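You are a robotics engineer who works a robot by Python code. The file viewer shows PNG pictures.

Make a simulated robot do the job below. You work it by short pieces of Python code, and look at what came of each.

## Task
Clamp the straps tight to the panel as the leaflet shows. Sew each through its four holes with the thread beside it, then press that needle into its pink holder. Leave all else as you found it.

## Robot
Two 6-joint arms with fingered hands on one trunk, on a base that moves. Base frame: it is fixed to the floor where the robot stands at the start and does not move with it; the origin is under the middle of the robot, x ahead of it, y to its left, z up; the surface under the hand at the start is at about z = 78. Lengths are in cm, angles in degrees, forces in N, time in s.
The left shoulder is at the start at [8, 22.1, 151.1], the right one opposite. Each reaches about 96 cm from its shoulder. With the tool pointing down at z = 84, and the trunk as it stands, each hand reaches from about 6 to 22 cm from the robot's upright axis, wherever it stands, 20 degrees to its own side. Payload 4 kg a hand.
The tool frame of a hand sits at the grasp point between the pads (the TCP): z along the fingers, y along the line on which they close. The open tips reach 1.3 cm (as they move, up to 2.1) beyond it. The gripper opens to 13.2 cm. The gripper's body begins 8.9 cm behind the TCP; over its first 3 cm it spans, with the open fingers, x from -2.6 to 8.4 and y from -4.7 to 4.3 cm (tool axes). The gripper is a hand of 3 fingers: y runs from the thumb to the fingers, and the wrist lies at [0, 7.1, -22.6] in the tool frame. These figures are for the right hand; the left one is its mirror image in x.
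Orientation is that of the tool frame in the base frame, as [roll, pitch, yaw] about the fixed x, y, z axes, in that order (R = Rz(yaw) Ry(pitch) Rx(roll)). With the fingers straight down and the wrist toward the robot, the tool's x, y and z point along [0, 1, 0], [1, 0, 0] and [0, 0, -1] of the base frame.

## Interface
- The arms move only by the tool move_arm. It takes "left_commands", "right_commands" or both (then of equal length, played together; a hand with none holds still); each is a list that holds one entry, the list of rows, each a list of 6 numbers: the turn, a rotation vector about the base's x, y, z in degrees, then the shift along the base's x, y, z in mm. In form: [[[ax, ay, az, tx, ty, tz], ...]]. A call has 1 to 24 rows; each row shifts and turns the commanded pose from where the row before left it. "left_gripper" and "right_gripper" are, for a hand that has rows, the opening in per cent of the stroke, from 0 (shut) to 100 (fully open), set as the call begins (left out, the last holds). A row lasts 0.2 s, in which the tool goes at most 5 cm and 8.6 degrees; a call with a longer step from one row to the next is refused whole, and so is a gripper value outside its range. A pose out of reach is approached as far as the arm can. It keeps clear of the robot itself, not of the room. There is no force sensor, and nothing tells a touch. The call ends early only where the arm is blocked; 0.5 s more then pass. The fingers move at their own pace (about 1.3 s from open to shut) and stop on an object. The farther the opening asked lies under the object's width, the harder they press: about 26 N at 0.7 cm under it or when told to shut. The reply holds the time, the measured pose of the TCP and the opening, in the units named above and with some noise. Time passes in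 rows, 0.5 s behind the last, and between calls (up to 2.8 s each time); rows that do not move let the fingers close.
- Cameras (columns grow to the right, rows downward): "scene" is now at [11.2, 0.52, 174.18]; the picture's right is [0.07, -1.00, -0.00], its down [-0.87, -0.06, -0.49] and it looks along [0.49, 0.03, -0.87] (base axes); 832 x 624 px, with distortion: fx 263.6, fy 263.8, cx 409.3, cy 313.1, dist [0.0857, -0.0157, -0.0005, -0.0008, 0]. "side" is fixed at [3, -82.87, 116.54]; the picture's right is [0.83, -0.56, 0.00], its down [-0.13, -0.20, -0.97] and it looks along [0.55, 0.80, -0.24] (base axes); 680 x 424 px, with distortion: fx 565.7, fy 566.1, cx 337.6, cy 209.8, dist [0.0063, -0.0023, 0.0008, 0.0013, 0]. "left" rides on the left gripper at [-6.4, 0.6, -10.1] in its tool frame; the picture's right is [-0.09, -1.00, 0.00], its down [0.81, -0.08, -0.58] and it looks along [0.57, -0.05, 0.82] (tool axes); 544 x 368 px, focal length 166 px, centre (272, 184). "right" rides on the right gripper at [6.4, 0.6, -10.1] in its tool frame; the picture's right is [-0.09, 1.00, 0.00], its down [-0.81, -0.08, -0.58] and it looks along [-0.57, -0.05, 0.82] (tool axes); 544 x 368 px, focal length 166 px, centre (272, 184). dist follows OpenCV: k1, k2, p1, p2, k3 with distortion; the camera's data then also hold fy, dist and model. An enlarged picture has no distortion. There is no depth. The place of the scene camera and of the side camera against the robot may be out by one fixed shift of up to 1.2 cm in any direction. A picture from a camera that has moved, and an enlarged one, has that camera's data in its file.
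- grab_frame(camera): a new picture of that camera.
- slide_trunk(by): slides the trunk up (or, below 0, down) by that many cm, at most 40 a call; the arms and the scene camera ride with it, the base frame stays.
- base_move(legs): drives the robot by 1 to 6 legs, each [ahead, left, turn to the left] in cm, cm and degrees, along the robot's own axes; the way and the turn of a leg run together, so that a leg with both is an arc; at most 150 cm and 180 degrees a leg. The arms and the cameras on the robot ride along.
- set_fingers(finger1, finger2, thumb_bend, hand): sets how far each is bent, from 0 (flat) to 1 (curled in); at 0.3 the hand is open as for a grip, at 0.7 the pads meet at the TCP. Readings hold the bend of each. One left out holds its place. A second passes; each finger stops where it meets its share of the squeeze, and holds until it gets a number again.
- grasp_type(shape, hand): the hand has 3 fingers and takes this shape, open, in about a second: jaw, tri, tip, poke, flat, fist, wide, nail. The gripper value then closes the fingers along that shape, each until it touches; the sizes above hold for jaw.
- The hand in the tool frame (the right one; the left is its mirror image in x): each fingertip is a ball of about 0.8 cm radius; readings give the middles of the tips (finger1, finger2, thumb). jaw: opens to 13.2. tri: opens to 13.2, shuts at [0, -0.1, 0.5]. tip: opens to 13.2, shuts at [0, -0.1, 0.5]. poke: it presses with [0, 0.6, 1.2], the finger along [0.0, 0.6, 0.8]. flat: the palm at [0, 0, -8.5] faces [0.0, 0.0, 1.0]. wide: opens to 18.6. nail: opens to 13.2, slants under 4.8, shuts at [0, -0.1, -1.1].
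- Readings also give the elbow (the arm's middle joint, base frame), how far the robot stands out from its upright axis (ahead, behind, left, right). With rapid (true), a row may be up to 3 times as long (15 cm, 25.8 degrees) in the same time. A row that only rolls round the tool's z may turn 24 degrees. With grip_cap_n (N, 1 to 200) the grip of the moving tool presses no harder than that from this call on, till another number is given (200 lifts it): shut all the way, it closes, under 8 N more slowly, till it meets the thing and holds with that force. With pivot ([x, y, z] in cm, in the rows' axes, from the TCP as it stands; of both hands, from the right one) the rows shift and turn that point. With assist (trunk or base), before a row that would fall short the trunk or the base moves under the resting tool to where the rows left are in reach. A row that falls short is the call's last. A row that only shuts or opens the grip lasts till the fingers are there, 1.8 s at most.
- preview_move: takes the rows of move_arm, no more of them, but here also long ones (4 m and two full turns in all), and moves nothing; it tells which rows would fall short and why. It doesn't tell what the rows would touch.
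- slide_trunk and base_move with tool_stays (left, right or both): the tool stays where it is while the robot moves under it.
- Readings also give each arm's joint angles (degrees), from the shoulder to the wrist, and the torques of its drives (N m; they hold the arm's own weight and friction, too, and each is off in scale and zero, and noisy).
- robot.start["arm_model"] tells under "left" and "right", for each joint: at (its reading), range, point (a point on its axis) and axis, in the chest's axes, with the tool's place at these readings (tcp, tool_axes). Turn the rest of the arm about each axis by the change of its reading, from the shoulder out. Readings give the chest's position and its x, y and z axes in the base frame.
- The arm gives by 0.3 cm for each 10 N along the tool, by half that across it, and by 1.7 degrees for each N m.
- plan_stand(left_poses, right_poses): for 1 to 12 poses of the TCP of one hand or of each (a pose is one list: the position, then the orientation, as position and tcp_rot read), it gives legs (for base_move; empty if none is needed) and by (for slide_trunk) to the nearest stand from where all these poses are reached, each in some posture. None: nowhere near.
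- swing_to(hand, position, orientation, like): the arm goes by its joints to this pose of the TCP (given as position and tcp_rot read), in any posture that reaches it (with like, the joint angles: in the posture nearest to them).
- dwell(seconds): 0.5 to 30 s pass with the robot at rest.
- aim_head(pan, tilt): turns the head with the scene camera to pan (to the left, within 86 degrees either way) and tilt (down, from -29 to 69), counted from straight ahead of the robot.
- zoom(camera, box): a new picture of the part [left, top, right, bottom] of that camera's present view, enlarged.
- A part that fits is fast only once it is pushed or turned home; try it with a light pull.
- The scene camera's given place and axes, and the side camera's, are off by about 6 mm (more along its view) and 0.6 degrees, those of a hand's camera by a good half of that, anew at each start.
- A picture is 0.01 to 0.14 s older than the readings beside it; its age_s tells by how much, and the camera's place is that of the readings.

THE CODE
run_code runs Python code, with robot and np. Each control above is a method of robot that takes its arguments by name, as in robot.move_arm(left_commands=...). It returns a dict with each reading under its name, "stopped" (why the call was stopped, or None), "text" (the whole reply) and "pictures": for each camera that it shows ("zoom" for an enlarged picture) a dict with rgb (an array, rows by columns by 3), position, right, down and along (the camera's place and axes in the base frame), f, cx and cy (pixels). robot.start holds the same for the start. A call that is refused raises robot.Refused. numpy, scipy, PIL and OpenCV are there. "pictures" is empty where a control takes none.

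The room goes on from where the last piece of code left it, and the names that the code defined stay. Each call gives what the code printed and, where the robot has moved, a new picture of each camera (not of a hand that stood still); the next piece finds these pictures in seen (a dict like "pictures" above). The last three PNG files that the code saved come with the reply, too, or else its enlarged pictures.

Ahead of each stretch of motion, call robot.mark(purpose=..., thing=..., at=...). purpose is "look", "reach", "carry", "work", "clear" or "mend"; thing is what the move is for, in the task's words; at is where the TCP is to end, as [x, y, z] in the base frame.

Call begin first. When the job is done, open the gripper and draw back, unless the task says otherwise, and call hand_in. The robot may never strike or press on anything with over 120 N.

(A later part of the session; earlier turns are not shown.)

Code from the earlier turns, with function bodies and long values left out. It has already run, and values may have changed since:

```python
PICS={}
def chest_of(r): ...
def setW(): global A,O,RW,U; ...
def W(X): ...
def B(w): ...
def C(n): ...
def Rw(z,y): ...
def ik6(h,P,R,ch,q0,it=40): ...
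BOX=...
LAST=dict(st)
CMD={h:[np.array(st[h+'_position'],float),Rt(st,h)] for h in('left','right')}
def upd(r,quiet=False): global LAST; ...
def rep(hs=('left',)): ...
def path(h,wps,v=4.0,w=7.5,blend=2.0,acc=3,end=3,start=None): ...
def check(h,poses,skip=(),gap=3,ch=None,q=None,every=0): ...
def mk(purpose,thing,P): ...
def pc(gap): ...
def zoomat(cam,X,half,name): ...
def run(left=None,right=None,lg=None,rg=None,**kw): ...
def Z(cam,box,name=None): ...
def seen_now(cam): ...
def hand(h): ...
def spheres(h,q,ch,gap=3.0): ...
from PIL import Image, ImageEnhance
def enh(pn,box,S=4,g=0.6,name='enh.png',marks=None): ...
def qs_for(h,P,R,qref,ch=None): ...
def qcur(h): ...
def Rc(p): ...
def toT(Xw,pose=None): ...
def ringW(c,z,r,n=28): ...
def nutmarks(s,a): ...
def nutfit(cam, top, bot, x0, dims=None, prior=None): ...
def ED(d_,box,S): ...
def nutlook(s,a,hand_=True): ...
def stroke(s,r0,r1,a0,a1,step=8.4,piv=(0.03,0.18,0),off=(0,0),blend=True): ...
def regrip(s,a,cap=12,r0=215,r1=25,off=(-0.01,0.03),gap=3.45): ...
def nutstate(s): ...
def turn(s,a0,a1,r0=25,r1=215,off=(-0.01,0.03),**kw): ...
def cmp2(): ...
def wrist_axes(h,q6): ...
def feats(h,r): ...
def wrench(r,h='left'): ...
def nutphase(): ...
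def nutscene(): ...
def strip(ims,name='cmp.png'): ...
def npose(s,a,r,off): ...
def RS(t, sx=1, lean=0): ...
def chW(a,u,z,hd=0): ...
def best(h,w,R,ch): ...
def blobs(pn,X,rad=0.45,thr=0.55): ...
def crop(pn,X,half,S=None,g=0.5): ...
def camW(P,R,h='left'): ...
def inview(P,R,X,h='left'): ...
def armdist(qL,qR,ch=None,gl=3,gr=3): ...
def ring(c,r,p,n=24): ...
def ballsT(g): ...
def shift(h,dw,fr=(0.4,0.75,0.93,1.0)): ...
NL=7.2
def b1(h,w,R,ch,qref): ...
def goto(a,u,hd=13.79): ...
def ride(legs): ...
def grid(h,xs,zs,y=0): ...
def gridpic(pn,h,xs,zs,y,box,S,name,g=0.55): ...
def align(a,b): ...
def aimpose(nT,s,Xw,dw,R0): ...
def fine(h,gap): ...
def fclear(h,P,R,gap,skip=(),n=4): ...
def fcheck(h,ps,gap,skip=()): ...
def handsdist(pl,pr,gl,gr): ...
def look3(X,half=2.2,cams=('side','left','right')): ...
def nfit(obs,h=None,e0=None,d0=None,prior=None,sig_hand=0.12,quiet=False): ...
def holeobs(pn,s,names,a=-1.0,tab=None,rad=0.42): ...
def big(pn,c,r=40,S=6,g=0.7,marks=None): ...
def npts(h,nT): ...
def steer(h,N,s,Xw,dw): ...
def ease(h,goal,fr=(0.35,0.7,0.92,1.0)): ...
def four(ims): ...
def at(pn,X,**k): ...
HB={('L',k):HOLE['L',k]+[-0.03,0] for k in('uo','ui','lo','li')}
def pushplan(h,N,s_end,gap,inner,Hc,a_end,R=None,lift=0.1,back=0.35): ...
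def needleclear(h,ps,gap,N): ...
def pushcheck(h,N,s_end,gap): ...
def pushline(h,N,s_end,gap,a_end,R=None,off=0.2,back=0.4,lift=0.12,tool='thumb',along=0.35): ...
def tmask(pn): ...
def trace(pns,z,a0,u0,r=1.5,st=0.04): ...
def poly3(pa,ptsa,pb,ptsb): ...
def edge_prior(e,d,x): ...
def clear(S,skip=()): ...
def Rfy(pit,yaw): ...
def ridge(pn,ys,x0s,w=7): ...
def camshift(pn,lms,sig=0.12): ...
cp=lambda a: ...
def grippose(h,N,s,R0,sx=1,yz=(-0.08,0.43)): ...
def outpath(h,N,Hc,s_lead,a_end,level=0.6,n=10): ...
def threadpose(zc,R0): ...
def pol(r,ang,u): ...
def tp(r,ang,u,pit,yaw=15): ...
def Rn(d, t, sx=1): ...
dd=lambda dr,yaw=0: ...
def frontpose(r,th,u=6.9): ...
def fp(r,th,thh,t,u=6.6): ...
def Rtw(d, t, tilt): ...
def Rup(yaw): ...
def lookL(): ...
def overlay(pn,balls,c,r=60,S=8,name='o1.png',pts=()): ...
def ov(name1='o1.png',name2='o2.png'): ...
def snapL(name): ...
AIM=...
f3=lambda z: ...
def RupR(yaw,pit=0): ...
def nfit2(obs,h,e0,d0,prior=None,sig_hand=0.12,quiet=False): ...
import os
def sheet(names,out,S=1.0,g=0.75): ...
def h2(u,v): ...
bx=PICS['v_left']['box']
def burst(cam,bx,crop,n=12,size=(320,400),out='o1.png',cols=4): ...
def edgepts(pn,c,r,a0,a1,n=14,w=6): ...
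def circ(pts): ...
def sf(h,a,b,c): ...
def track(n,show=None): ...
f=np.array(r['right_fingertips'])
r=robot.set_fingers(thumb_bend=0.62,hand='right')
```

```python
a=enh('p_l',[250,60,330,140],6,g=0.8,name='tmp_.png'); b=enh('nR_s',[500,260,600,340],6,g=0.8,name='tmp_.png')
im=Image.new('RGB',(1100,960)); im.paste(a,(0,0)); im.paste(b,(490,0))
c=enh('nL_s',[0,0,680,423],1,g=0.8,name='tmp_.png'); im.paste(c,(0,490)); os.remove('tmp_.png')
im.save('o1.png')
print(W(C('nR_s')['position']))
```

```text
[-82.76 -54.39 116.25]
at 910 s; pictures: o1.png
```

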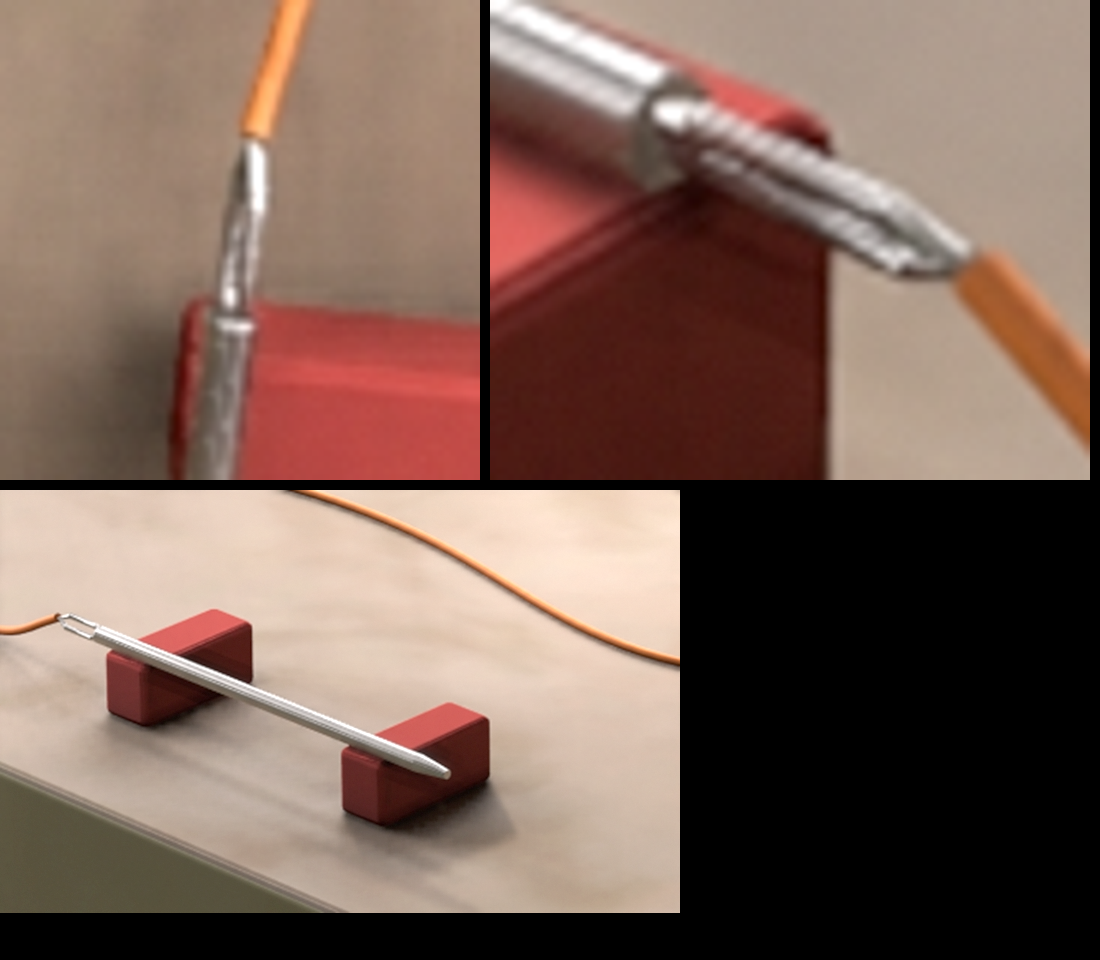

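```python
P,R=CMD['right']
run(right=[(P+R@np.array([0,-0.02,0.10]),R)],rg=pc(1.3))
print(LAST['right_fingertips']); rep(('right',))
tr=track(50)
a=Image.fromarray(robot.zoom(camera='left',box=[float(b) for b in bx])['pictures']['zoom']['rgb']).resize((1088,736),Image.BICUBIC); a.save('o1.png')
```

```text
[[1.16, 1.28, 0.5], [-1.25, 1.26, 0.52], [-0.03, -1.72, 0.41]]
right t 913.5 W [ 3.6  20.73 96.96] meas-cmd [ 0.    0.07 -0.11] [-0.2 -0.1 -0.1] gap 1.23 q [-36.  14.  73.  98. -27.  -7.]
[263.0, 266.2, 259.5, 264.1, 265.6, 260.5, 263.3, 265.9, 263.3, 261.3, 261.3, 261.3, 261.3, 261.3, 261.3, 261.3, 261.3, 261.3, 261.3, 261.3, 261.3, 261.3, 261.3, 261.3, 261.3, 261.3, 261.3, 261.3, 261.3, 261.3, 261.3, 261.3, 261.3, 261.3, 261.3, 261.3, 261.3, 261.3, 261.3, 261.3, 261.3, 261.3, 261.3, 261.3, 261.3, 261.3, 261.3, 261.3, 261.3, 261.3]
[169, 167, 171, 168, 167, 170, 168, 166, 169, 169, 169, 169, 169, 169, 169, 169, 169, 169, 169, 169, 169, 169, 169, 169, 169, 169, 169, 169, 169, 169, 169, 169, 169, 169, 169, 169, 169, 169, 169, 169, 169, 169, 169, 169, 169, 169, 169, 169, 169, 169]
at 914 s; pictures: scene, right, side, o1.png
```

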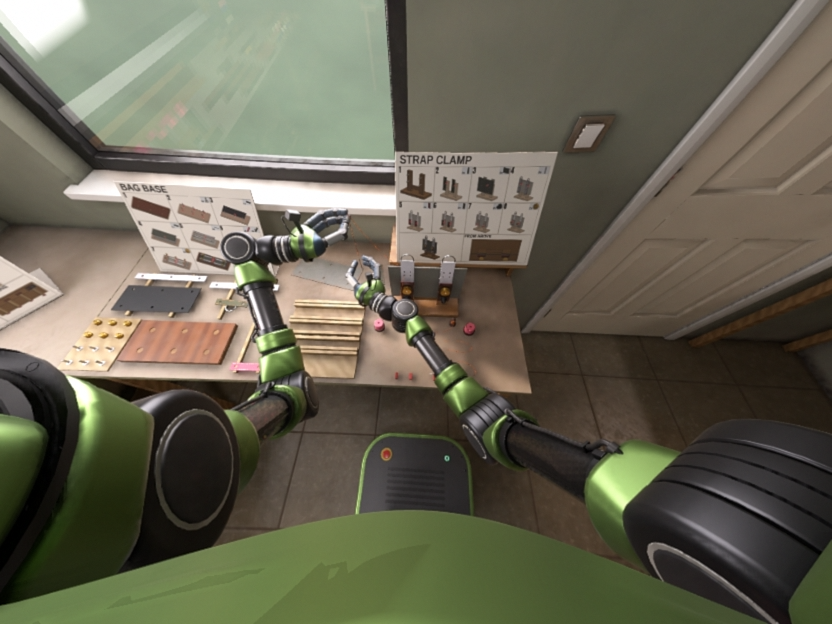

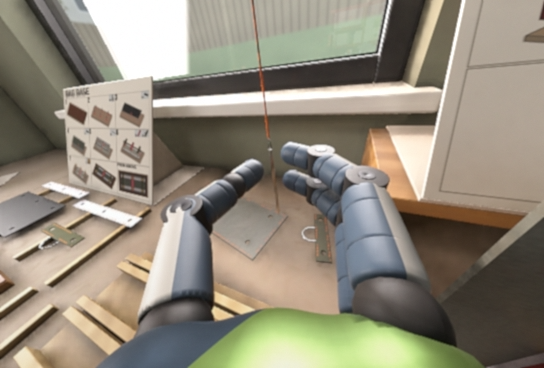

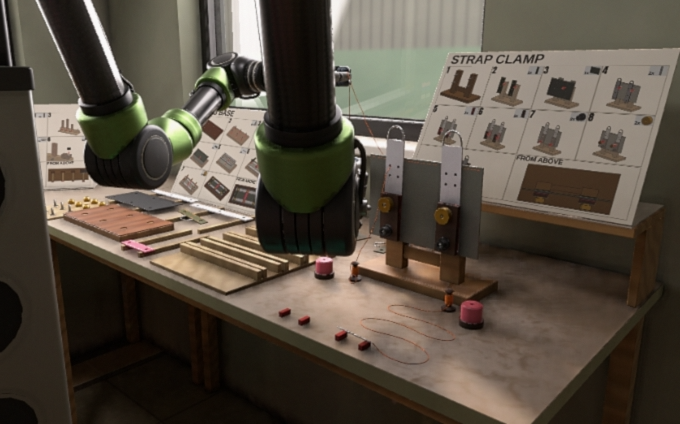

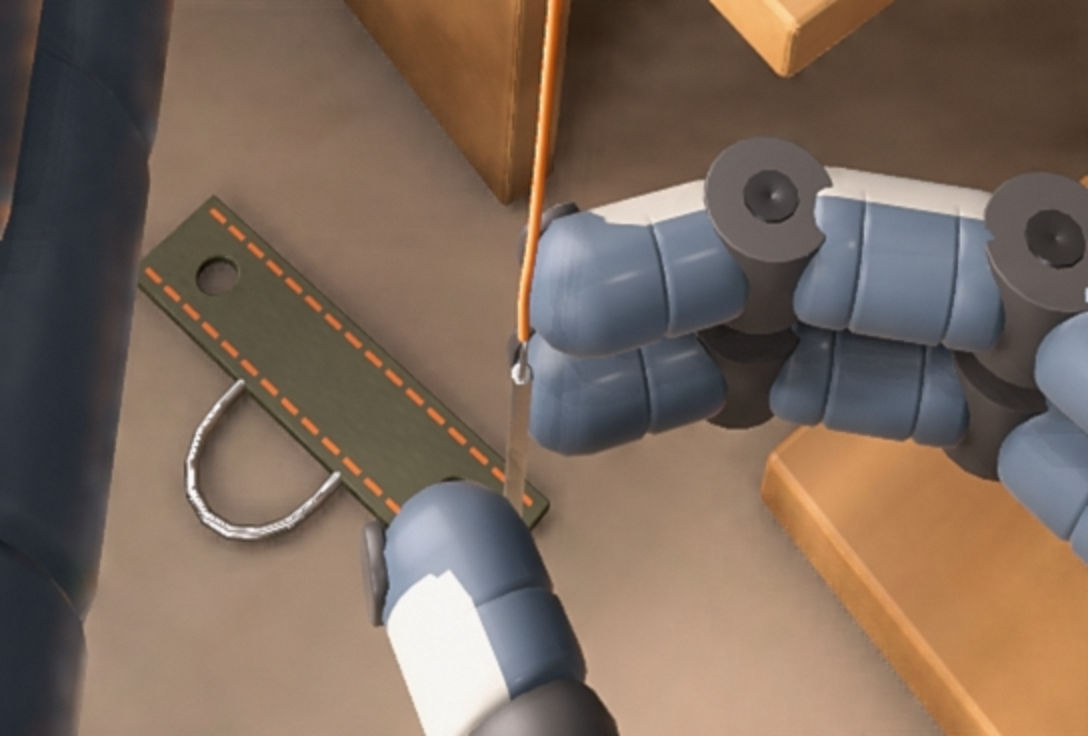

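```python
r=robot.dwell(seconds=2.0); upd(r)
def fing(h):
    f=np.array(LAST[h+'_fingertips']); D=(f[0,1]+f[1,1])/2-f[2,1]; print(h,'t',LAST['t'],f.tolist(),'D %.2f'%D); return D
run(right=[tuple(CMD['right'])],rg=0,grip_cap_n=5); fing('right')
raw=burst('left',bx,(190,90,350,303),n=12,size=(240,320),cols=6,out='o2.png')
tr=track(30)
```

```text
right t 917.6 [[1.25, 0.52, 0.55], [-1.16, 0.61, 0.45], [0.01, -0.89, 0.41]] D 1.46
[268.4, 268.3, 268.4, 268.3, 268.4, 268.4, 268.4, 268.3, 268.3, 268.4, 268.4, 268.3, 268.3, 268.3, 268.4, 268.3, 268.3, 268.3, 268.3, 268.3, 268.3, 268.4, 268.4, 268.4, 268.3, 268.4, 268.3, 268.3, 268.4, 268.4]
[173, 173, 173, 173, 173, 173, 173, 173, 173, 173, 173, 173, 173, 173, 173, 173, 173, 173, 173, 173, 173, 173, 173, 173, 173, 173, 173, 173, 173, 173]
at 918 s; pictures: scene, right, side, o2.png, o1.png
```

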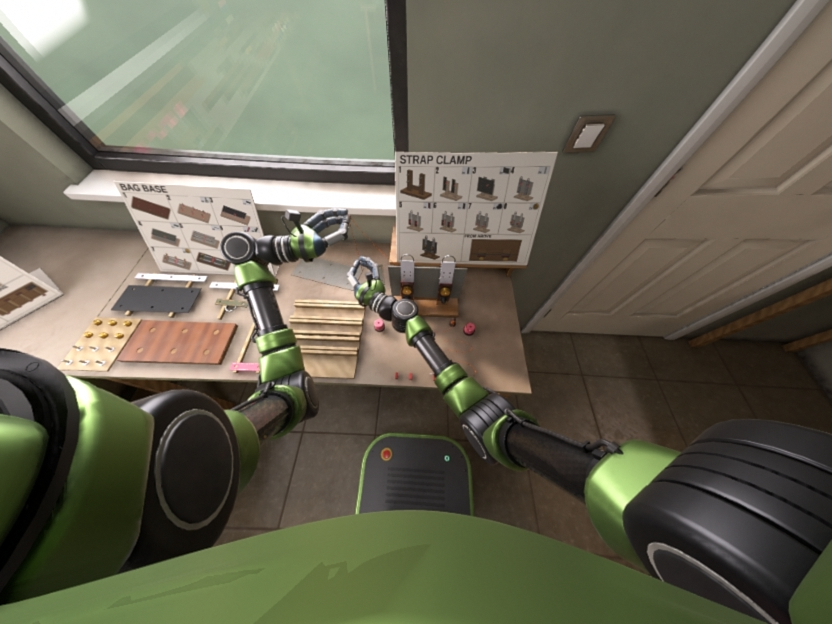

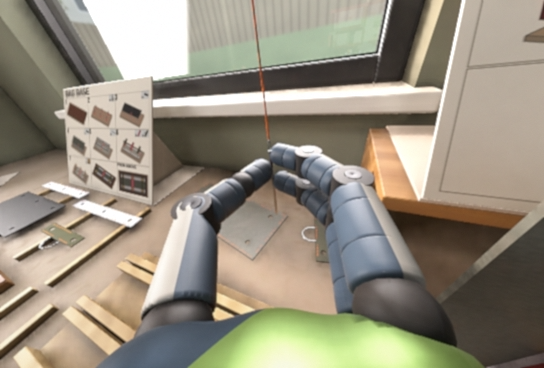

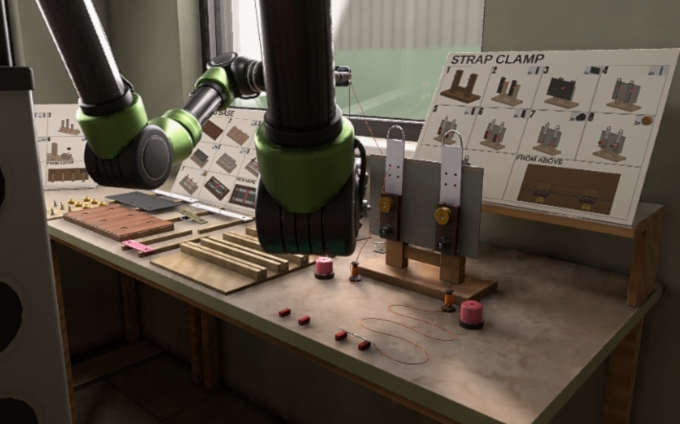

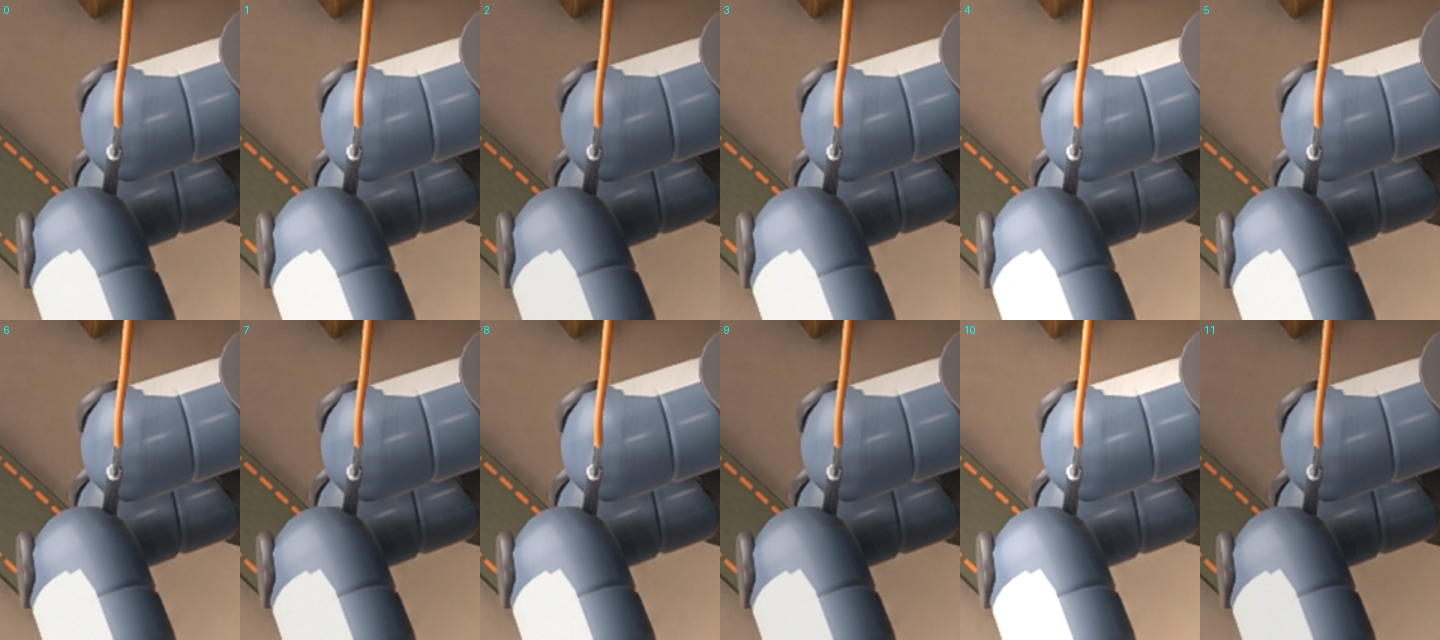

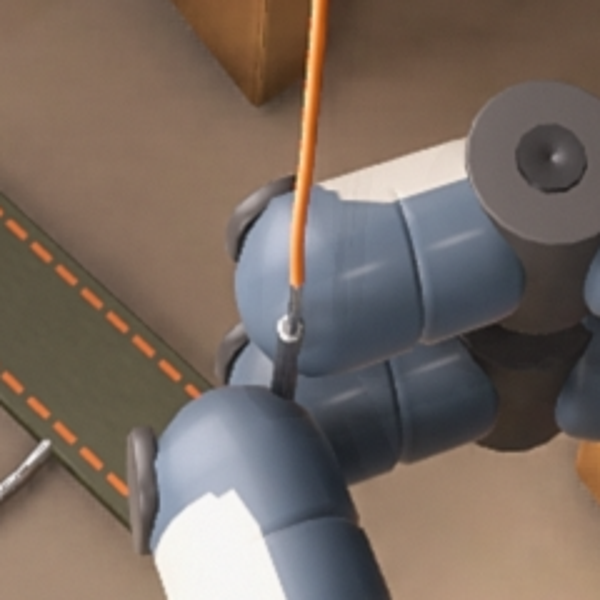

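```python
r=robot.dwell(seconds=2.0); upd(r); fing('right')
tr=track(6)
```

```text
right t 919.7 [[1.25, 0.52, 0.55], [-1.16, 0.61, 0.45], [0.01, -0.89, 0.41]] D 1.46
[268.0, 268.0, 268.0, 268.0, 268.0, 268.0]
[172, 172, 173, 172, 172, 172]
at 920 s; pictures: scene, side, o1.png
```

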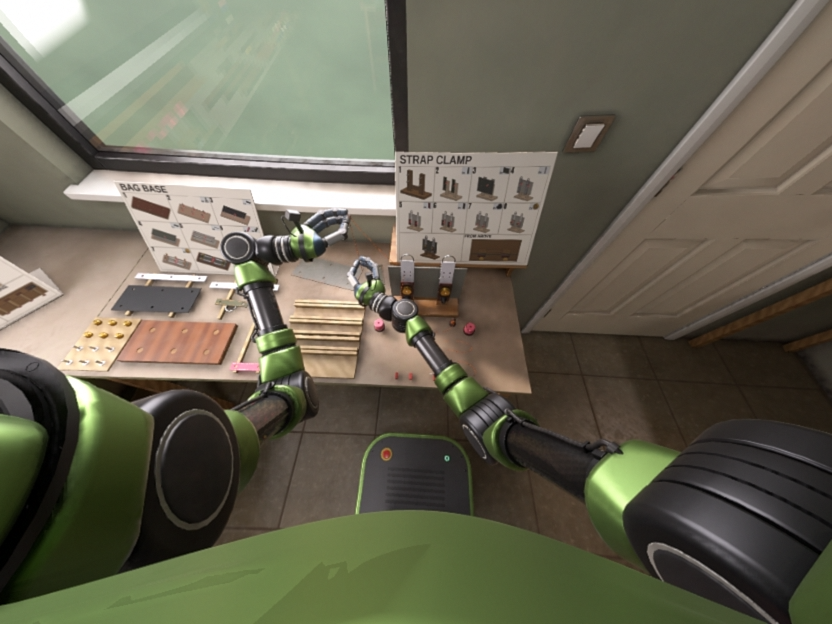

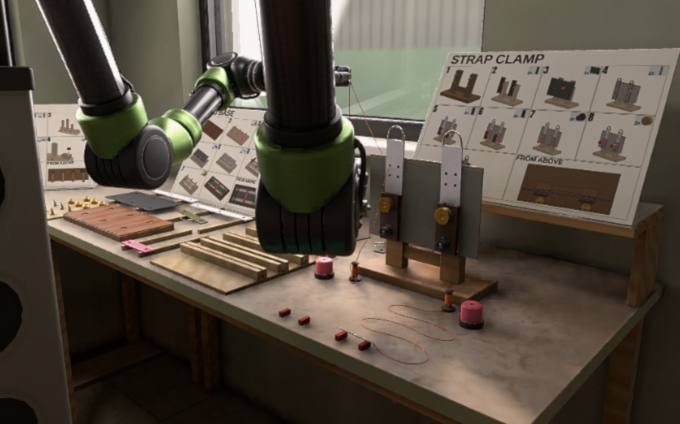

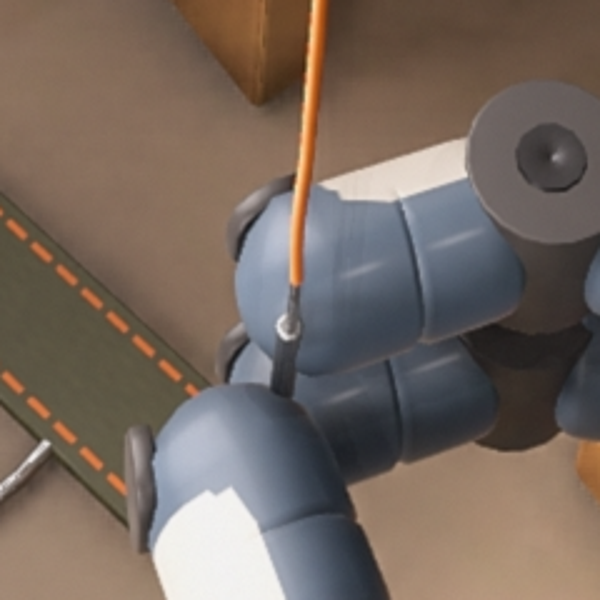

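```python
P,R=hand('right')
X=P+R@np.array([0.3,0.0,0.5])
zoomat('right',X,2.6,'v_right'); zoomat('left',X,2.0,'v_left'); zoomat('right',P+R@np.array([-3.0,0.0,0.5]),2.6,'v_r2')
ims=[enh(n,[0,0,544,368],2,g=0.7,name='tmp_.png') for n in('v_right','v_left','v_r2')]
os.remove('tmp_.png')
for i,im in enumerate(ims): im.save(f'o{i+1}.png')
```

```text
at 920 s; pictures: o1.png, o2.png, o3.png
```

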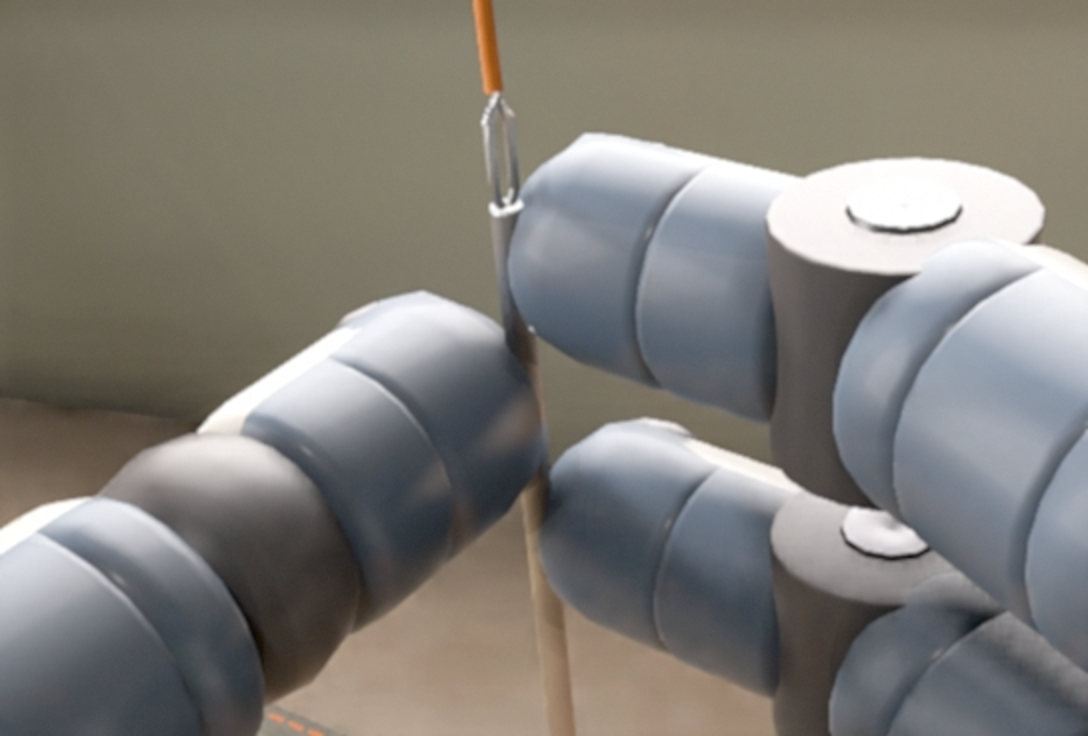

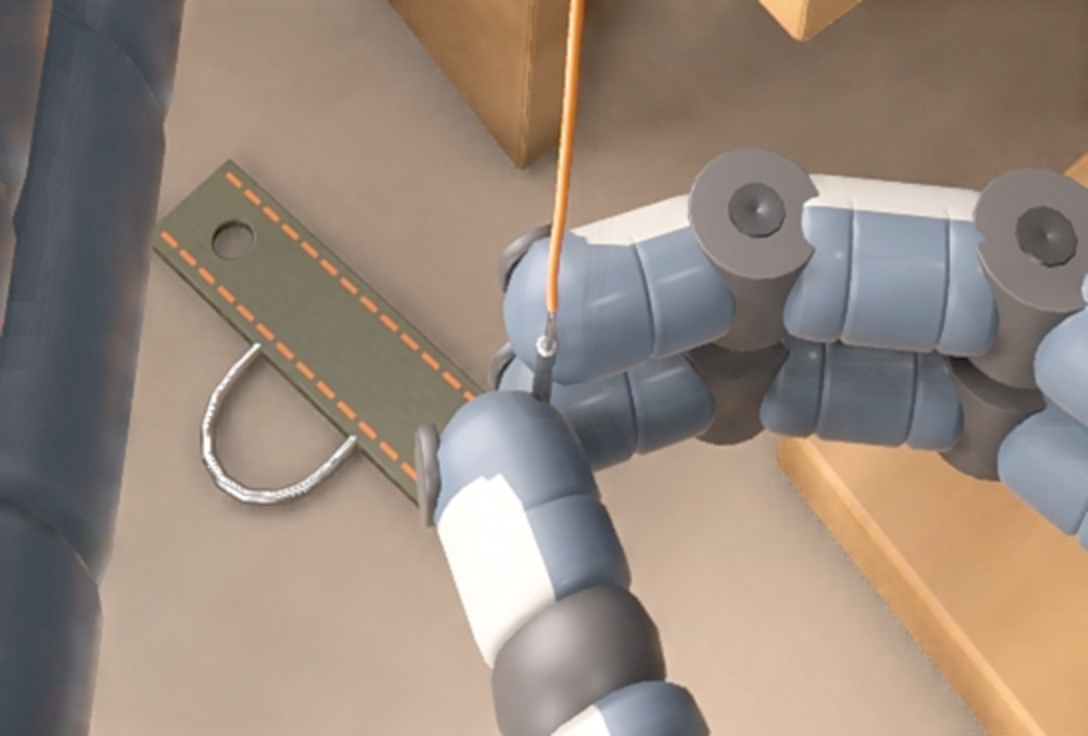

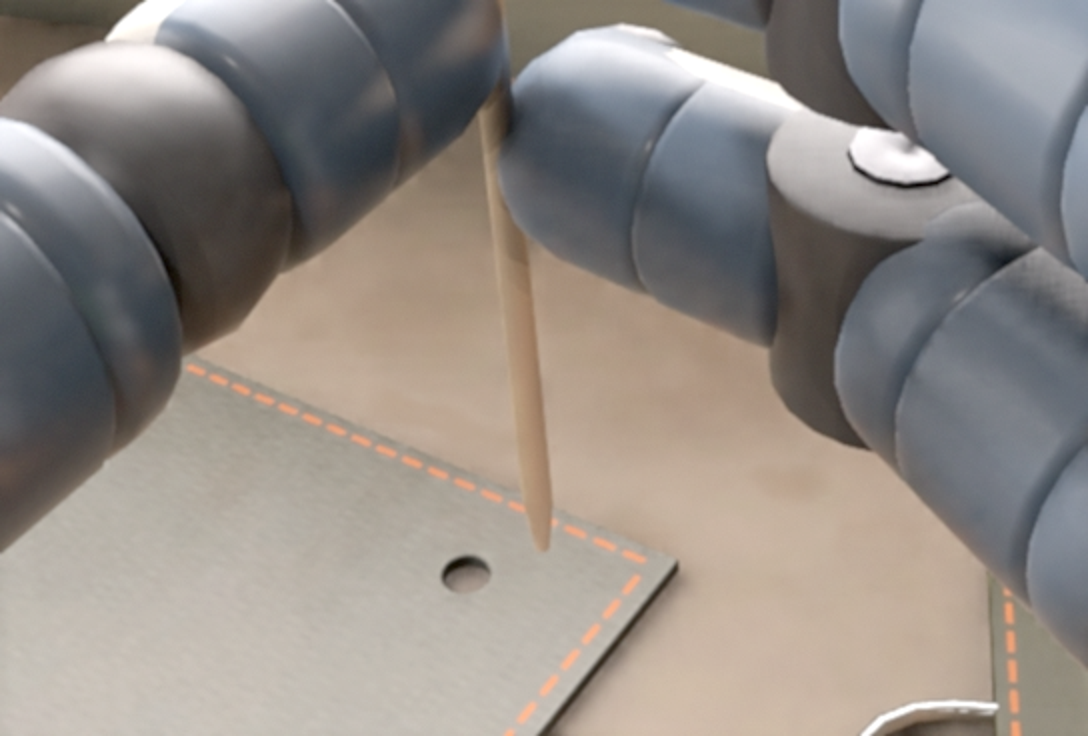

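```python
f=np.array(LAST['right_fingertips'])
obs=[('v_right','eye',h2(494,93)),('v_right','sh',h2(506,208)),('v_right','on',h2(560,730)),('v_r2','tip',h2(544,551)),('v_r2','on',h2(516,280)),
     ('v_left','eye',h2(552,312)),('v_left','sh',h2(547,346)),('v_left','on',h2(541,395)),
     ('v_left',('rim','right',f[0]),h2(503,320),2),('v_left',('rim','right',f[0]),h2(525,368),2),('v_left',('rim','right',f[2]),h2(470,401),2),('v_left',('rim','right',f[2]),h2(505,391),2),('v_left',('rim','right',f[2]),h2(560,412),2)]
NR=nfit2(obs,'right',B([3.9,20.9,99.3]),np.array([0,0,-1.]))
nT={'eT':NR['eT'],'dT':NR['dT']}
print(AIM,HB)
ch0=chest_of(LAST)
def chz(dz): return (ch0[0]+[0,0,dz],ch0[1])
def Rax(roll,pit=0,yaw=0):
    # tool z toward +a (pitched down, yawed to the right by yaw); roll=0: tool y up; roll>0 turns y toward the left
    p,y=np.radians(pit),np.radians(yaw); z=np.array([np.cos(p)*np.cos(y),-np.cos(p)*np.sin(y),-np.sin(p)]); up=np.array([0,0,1.])-z*z[2]; up/=np.linalg.norm(up); lf=np.cross(up,z)
    return Rw(z,np.cos(np.radians(roll))*up+np.sin(np.radians(roll))*lf)
for dz in(0,4,8,12):
    print('dz',dz)
    for t in(-15,-30): print('  R',t,best('right',[2.0,5,97.8],RS(t),chz(dz)),best('right',[5.3,5,97.8],RS(t),chz(dz)))
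    for roll in(-130,-50,0,50,130):
        print('  L',roll,(RW.T@Rax(roll,10))[:,0].round(1),best('left',[-2.6,5,97.5],Rax(roll,10),chz(dz)))
```

```text
eye [ 3.81 20.98 99.21] tip [ 3.83 21.1  92.01] dir [0.003, 0.017, -1.0] 
  offs L [ 0.06 -0.05  0.07] R [-0.06  0.05 -0.07] 
  res [-0.3  1.  -0.3 -0.6  1.  -0.1  0.  -0.8  0.1 -1.1  0.2 -0.   0.1 -0.9 -0.2  1.2  0.6  0.9]
   right tool: eye [ 2.37 -0.16  0.43] tip [-4.83 -0.14  0.48] | at x=-1.2,0,1.2 (y,z): [[-0.15, 0.45], [-0.15, 0.45], [-0.15, 0.44]] s0 2.37 sd [0.02 0.01 0.04]
{('L', 'li'): array([ 5.05, 97.43]), ('L', 'ui'): array([ 5.03, 99.23]), ('L', 'lo'): array([ 6.85, 97.47]), ('L', 'uo'): array([ 6.82, 99.27])} {('L', 'uo'): array([ 6.7 , 99.27]), ('L', 'ui'): array([ 4.91, 99.23]), ('L', 'lo'): array([ 6.73, 97.47]), ('L', 'li'): array([ 4.93, 97.43])}
dz 0
  R -15 [(24, [-14, 34, 78, 53, -91, 116]), (23, [-14, 34, 78, -127, 92, -64])] [(25, [-13, 39, 68, 53, -90, 112]), (25, [-13, 39, 68, -127, 90, -68])]
  R -30 [(28, [-9, 31, 76, 68, -87, 109]), (28, [-9, 31, 76, -112, 87, -71])] [(29, [-9, 36, 67, 69, -86, 105]), (29, [-9, 36, 67, -111, 86, -75])]
  L -130 [ 0.1 -0.6  0.8] [(44, [-40, -3, 94, -106, -71, -34]), (26, [-40, -3, 94, 74, 71, 146])]
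  L -50 [0.1 0.6 0.8] [(29, [-38, -1, 106, -54, -86, 4])]
  L 0 [-0.  1.  0.] [(33, [-31, -4, 114, -20, -75, 30]), (4, [-31, -4, 114, 160, 75, -150])]
  L 50 [-0.1  0.6 -0.8] [(32, [-23, -9, 115, 14, -50, 47])]
  L 130 [-0.1 -0.6 -0.8] [(8, [-24, -12, 102, 156, -17, -26]), (18, [-24, -12, 102, -25, 17, 154])]
dz 4
  R -15 [(27, [-14, 32, 73, 53, -88, 111]), (27, [-14, 32, 74, -127, 88, -69])] [(29, [-13, 38, 63, 53, -86, 107]), (29, [-13, 38, 63, -127, 86, -73])]
  R -30 [(30, [-9, 30, 71, 69, -85, 103]), (30, [-9, 30, 71, -111, 85, -77])] [(31, [-9, 36, 61, 69, -84, 99]), (31, [-9, 36, 61, -111, 84, -81])]
  L -130 [ 0.1 -0.6  0.8] [(42, [-40, -2, 86, -109, -73, -27]), (19, [-40, -2, 86, 71, 73, 153])]
  L -50 [0.1 0.6 0.8] [(33, [-38, -1, 100, -55, -82, 10]), (2, [-38, -1, 100, 125, 82, -170])]
  L 0 [-0.  1.  0.] [(39, [-31, -5, 108, -21, -69, 32]), (5, [-31, -5, 108, 159, 69, -148])]
  L 50 [-0.1  0.6 -0.8] [(38, [-23, -10, 109, 16, -44, 45]), (0, [-23, -10, 109, -164, 44, -135])]
  L 130 [-0.1 -0.6 -0.8] [(2, [-24, -11, 95, 162, -23, -33]), (25, [-24, -11, 95, -18, 23, 147])]
dz 8
  R -15 [(31, [-14, 31, 68, 53, -84, 106]), (31, [-14, 31, 68, -127, 84, -74])] [(33, [-13, 38, 57, 54, -82, 102]), (33, [-13, 38, 57, -126, 82, -78])]
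  R -30 [(32, [-9, 30, 65, 69, -83, 97]), (32, [-9, 30, 65, -111, 83, -83])] [(33, [-9, 36, 53, 70, -82, 93]), (33, [-9, 36, 53, -110, 82, -87])]
  L -130 [ 0.1 -0.6  0.8] [(40, [-40, 0, 77, -110, -75, -20]), (12, [-40, 0, 77, 70, 75, 160])]
  L -50 [0.1 0.6 0.8] [(37, [-38, -1, 94, -56, -78, 15]), (7, [-38, -1, 94, 124, 78, -165])]
  L 0 [-0.  1.  0.] [(45, [-31, -5, 102, -22, -63, 35]), (6, [-31, -5, 102, 158, 63, -145])]
  L 50 [-0.1  0.6 -0.8] [(45, [-23, -10, 102, 18, -37, 42]), (2, [-23, -10, 102, -162, 37, -138])]
  L 130 [-0.1 -0.6 -0.8] [(29, [-24, -9, 86, -14, 29, 143])]
dz 12
  R -15 [(35, [-14, 31, 61, 54, -80, 101]), (35, [-14, 31, 61, -126, 80, -79])] [(37, [-13, 39, 49, 55, -78, 96]), (37, [-13, 39, 49, -125, 78, -84])]
  R -30 [(35, [-9, 30, 57, 70, -80, 90]), (35, [-9, 30, 57, -110, 80, -90])] [(36, [-9, 38, 43, 71, -79, 85]), (36, [-9, 38, 43, -109, 79, -95])]
  L -130 [ 0.1 -0.6  0.8] [(37, [-40, 2, 67, -112, -78, -13]), (5, [-40, 2, 67, 68, 78, 167])]
  L -50 [0.1 0.6 0.8] [(41, [-38, 0, 86, -57, -74, 21]), (13, [-38, 0, 86, 123, 74, -159])]
  L 0 [-0.  1.  0.] [(52, [-31, -5, 95, -23, -57, 38]), (7, [-31, -5, 95, 157, 57, -142])]
  L 50 [-0.1  0.6 -0.8] [(52, [-23, -9, 95, 22, -31, 37]), (6, [-23, -9, 95, -158, 31, -143])]
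  L 130 [-0.1 -0.6 -0.8] [(32, [-24, -7, 77, -12, 36, 140])]
at 920 s; pictures: none, as the robot has not moved
```

```python
def los(X,hq,ch,cam='side'):
    o=C('nR_s')['position'] if cam=='side' else seen_now(cam)['position']; v=B(X)-o; L=np.linalg.norm(v); v/=L; out=[]
    for h,q,g in hq:
        S=spheres(h,q,ch,g); w=S[0]-o; t=np.clip(w@v,0,L-2.5); d=np.linalg.norm(w-t[:,None]*v,axis=1)-S[1]; i=d.argmin(); out.append((h,round(d[i],1),S[2][i]))
    return out
RB=RS(-15)
pre_R=aimpose(nT,NL,[0.6,*AIM['L','li']],[-1,0,0],RB); ins_R=aimpose(nT,NL,[-2.7,*AIM['L','li']],[-1,0,0],RB)
print(W(pre_R[0]),W(ins_R[0]))
PIN={'left':np.array([-0.6,-0.03,0.42]),'right':np.array([0.6,-0.03,0.42])}
RF=Rax(50,8)
pin_L=(B([-2.1,*AIM['L','li']])-RF@PIN['left'],RF)
for dz in(0,4,8):
    ch=chz(dz); qR=qs_for('right',*ins_R,[-14,34,78,53,-91,116],ch); qL=qs_for('left',*pin_L,[-23,-9,115,14,-50,47],ch)
    print(dz,qR.round(),qL.round(),armdist(qL,qR,ch),los([-2.2,5,97.4],[('left',qL,1.5),('right',qR,0.3)],ch))
fcheck('right',[pre_R,ins_R],0.0); fcheck('left',[pin_L],1.5); fcheck('left',[pin_L],0)
print(BOX.keys() if hasattr(BOX,'keys') else BOX)
```

```text
[ 5.43  4.79 97.82] [ 2.13  4.79 97.82]
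0 [-14.  34.  77.  53. -92. 116.] [-22. -10. 114.  15. -47.  45.] (np.float64(1.9), 'tip', 'tip') [('left', np.float64(1.5), 'tip'), ('right', np.float64(-2.7), 'elbow')]
4 [-14.  33.  73.  53. -88. 111.] [-22. -10. 107.  17. -40.  42.] (np.float64(1.9), 'tip', 'tip') [('left', np.float64(1.5), 'tip'), ('right', np.float64(0.6), 'elbow')]
8 [-14.  32.  67.  53. -85. 106.] [-22. -10. 101.  20. -34.  38.] (np.float64(1.9), 'tip', 'tip') [('left', np.float64(1.5), 'tip'), ('right', np.float64(4.1), 'elbow')]
  fine right [(0.2, 'pan', 'hub', 1), (0.3, 'gL', 'fing', 1), (0.7, 'sL', 'fing', 1), (1.8, 'postL', 'fing', 1), (1.9, 'leaflet', 'fing', 0)]
  fine left [(-0.1, 'sL', 'fing', 0), (0.0, 'pan', 'fing', 0), (0.3, 'gL', 'fing', 0), (0.8, 'redL', 'thumb', 0), (1.6, 'nutL', 'thumb', 0)]
  fine left [(-0.1, 'sL', 'fing', 0), (0.1, 'pan', 'fing', 0), (0.4, 'gL', 'fing', 0), (1.2, 'redL', 'thumb', 0), (1.7, 'nutL', 'thumb', 0)]
dict_keys(['table', 'standbase', 'postL', 'postR', 'shelf', 'holdL', 'holdR', 'spoolL', 'spoolR', 'rack', 'wall', 'gL', 'gR', 'pan', 'sR', 'sL', 'redR', 'redL', 'shelfleg', 'strapS', 'sill'])
at 920 s; pictures: none, as the robot has not moved
```

```python
P0,R0=CMD['left']
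p1=path('left',[(B([4.0,21.0,111.5]),R0),(B([8.2,20.3,108.5]),R0)],v=2.2,blend=2)
qe=check('left',p1,gap=0.3); print(armdist(qe,qcur('right'),gl=0.3,gr=0.3))
RFw=Rax(50,10,25)
p2=path('left',[(B([3.0,24.7,109.0]),R0),(B([-8,30,108]),RFw)],v=4.0,blend=4,start=p1[-1],acc=4)
q=qe; 
qe2=check('left',p2,gap=3,q=qe,every=2)
for P,R in p2[::2]:
    q,_=ik6('left',P,R,chest_of(LAST),q); print(armdist(q,qcur('right')),end=' ')
```

```text
left 7 rows; ikerr 0.0 joint margin (np.float64(13.2), 0, array([  23.,   17.,   98.,   96., -102.,   26.])) max step 4 end q [  20.   22.   81.   92. -100.   13.] 
   clear [(10.9, 'sL', 'finger', 6), (11.2, 'pan', 'finger', 6), (12.4, 'sill', 'tip', 6), (13.8, 'gL', 'finger', 4)]
(np.float64(6.6), 'box', 'finger')
   0 [  7.5  20.9 108.6] [  21.   22.   82.   92. -100.   14.] [(10.9, 'sL', 'finger'), (11.3, 'pan', 'finger')]
   2 [  3.9  23.8 108.8] [  25.   18.   88.   93. -105.   16.] [(13.1, 'pan', 'tip'), (13.1, 'sL', 'tip')]
   4 [ -0.8  26.5 108.7] [  30.   12.  101.   85. -109.   14.] [(15.2, 'pan', 'tip'), (15.8, 'sL', 'tip')]
   6 [ -4.4  28.3 108.3] [  34.    7.  112.   75. -112.    8.] [(17.1, 'pan', 'tip'), (18.0, 'sL', 'tip')]
   8 [ -7.4  29.7 108.1] [  37.    3.  121.   67. -113.    2.] [(19.2, 'pan', 'tip'), (20.4, 'sL', 'tip')]
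left 10 rows; ikerr 0.0 joint margin (np.float64(1.5), 9, array([  37.,    2.,  122.,   65., -113.,    0.])) max step 7 end q [  37.    2.  122.   65. -113.    0.] 
   clear [(10.9, 'sL', 'finger', 0), (11.3, 'pan', 'finger', 0), (12.2, 'sill', 'tip', 0), (15.2, 'gL', 'tip', 2)]
(np.float64(6.3), 'finger', 'cam') (np.float64(5.8), 'finger', 'cam') (np.float64(6.4), 'finger', 'cam') (np.float64(7.4), 'tip', 'cam') (np.float64(9.2), 'tip', 'cam')
at 920 s; pictures: none, as the robot has not moved
```

```python
p2=path('left',[(B([3.0,24.7,109.0]),R0),(B([-2,27,109]),Rax(82,0,28))],v=3.0,blend=4,start=p1[-1],acc=4)
qe2=check('left',p2,gap=3,q=qe)
mk('mend','left thread',p1[-1][0]); run(left=p1); fing('right')
mk('clear','left thread',p2[-1][0]); run(left=[p1[-1]]*2+p2,lg=pc(3.0)); fing('right')
```

```text
left 7 rows; ikerr 0.0 joint margin (np.float64(10.6), 3, array([  27.,   16.,   91.,   93., -104.,   16.])) max step 8 end q [  31.    6.  106.   88. -100.   15.] 
   clear [(10.8, 'sL', 'finger', 0), (11.2, 'pan', 'finger', 0), (12.1, 'sill', 'tip', 0), (14.5, 'gL', 'tip', 2)]
right t 921.4 [[1.25, 0.52, 0.55], [-1.16, 0.61, 0.45], [0.01, -0.89, 0.41]] D 1.46
right t 924.5 [[1.25, 0.52, 0.55], [-1.16, 0.61, 0.45], [0.01, -0.89, 0.41]] D 1.46
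at 925 s; pictures: scene, left, side
```

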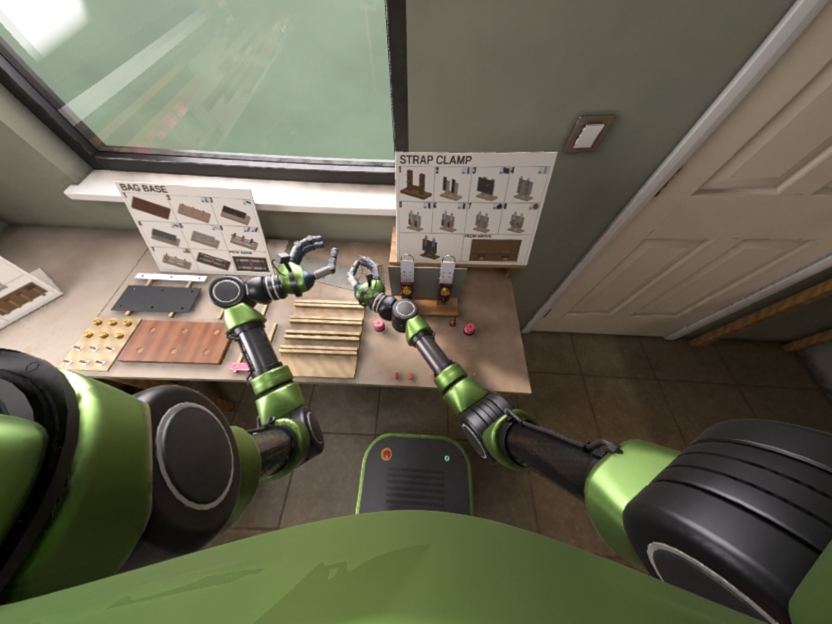

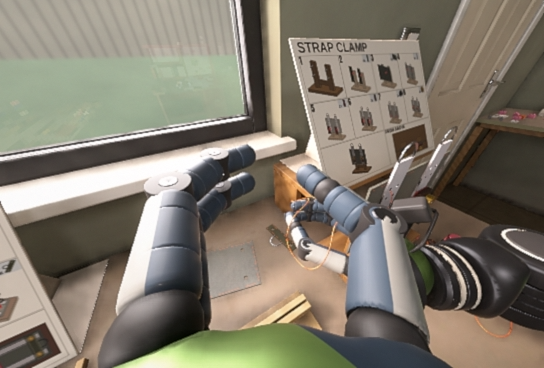

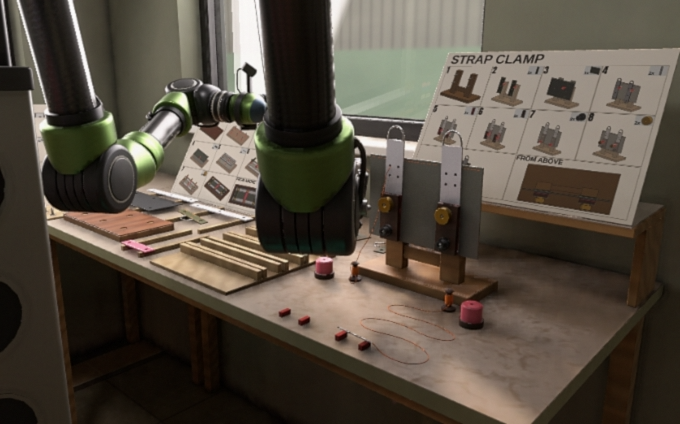

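```python
Z('left',[255,160,405,290],'v_left'); Z('right',[100,30,460,330],'v_right'); Z('scene',[320,235,420,335],'v_scene')
for i,n in enumerate(('v_left','v_right','v_scene')):
    H,Wd=PICS[n]['rgb'].shape[:2]; enh(n,[0,0,Wd,H],2,g=0.8,name=f'o{i+1}.png')
```

```text
at 925 s; pictures: o1.png, o2.png, o3.png
```

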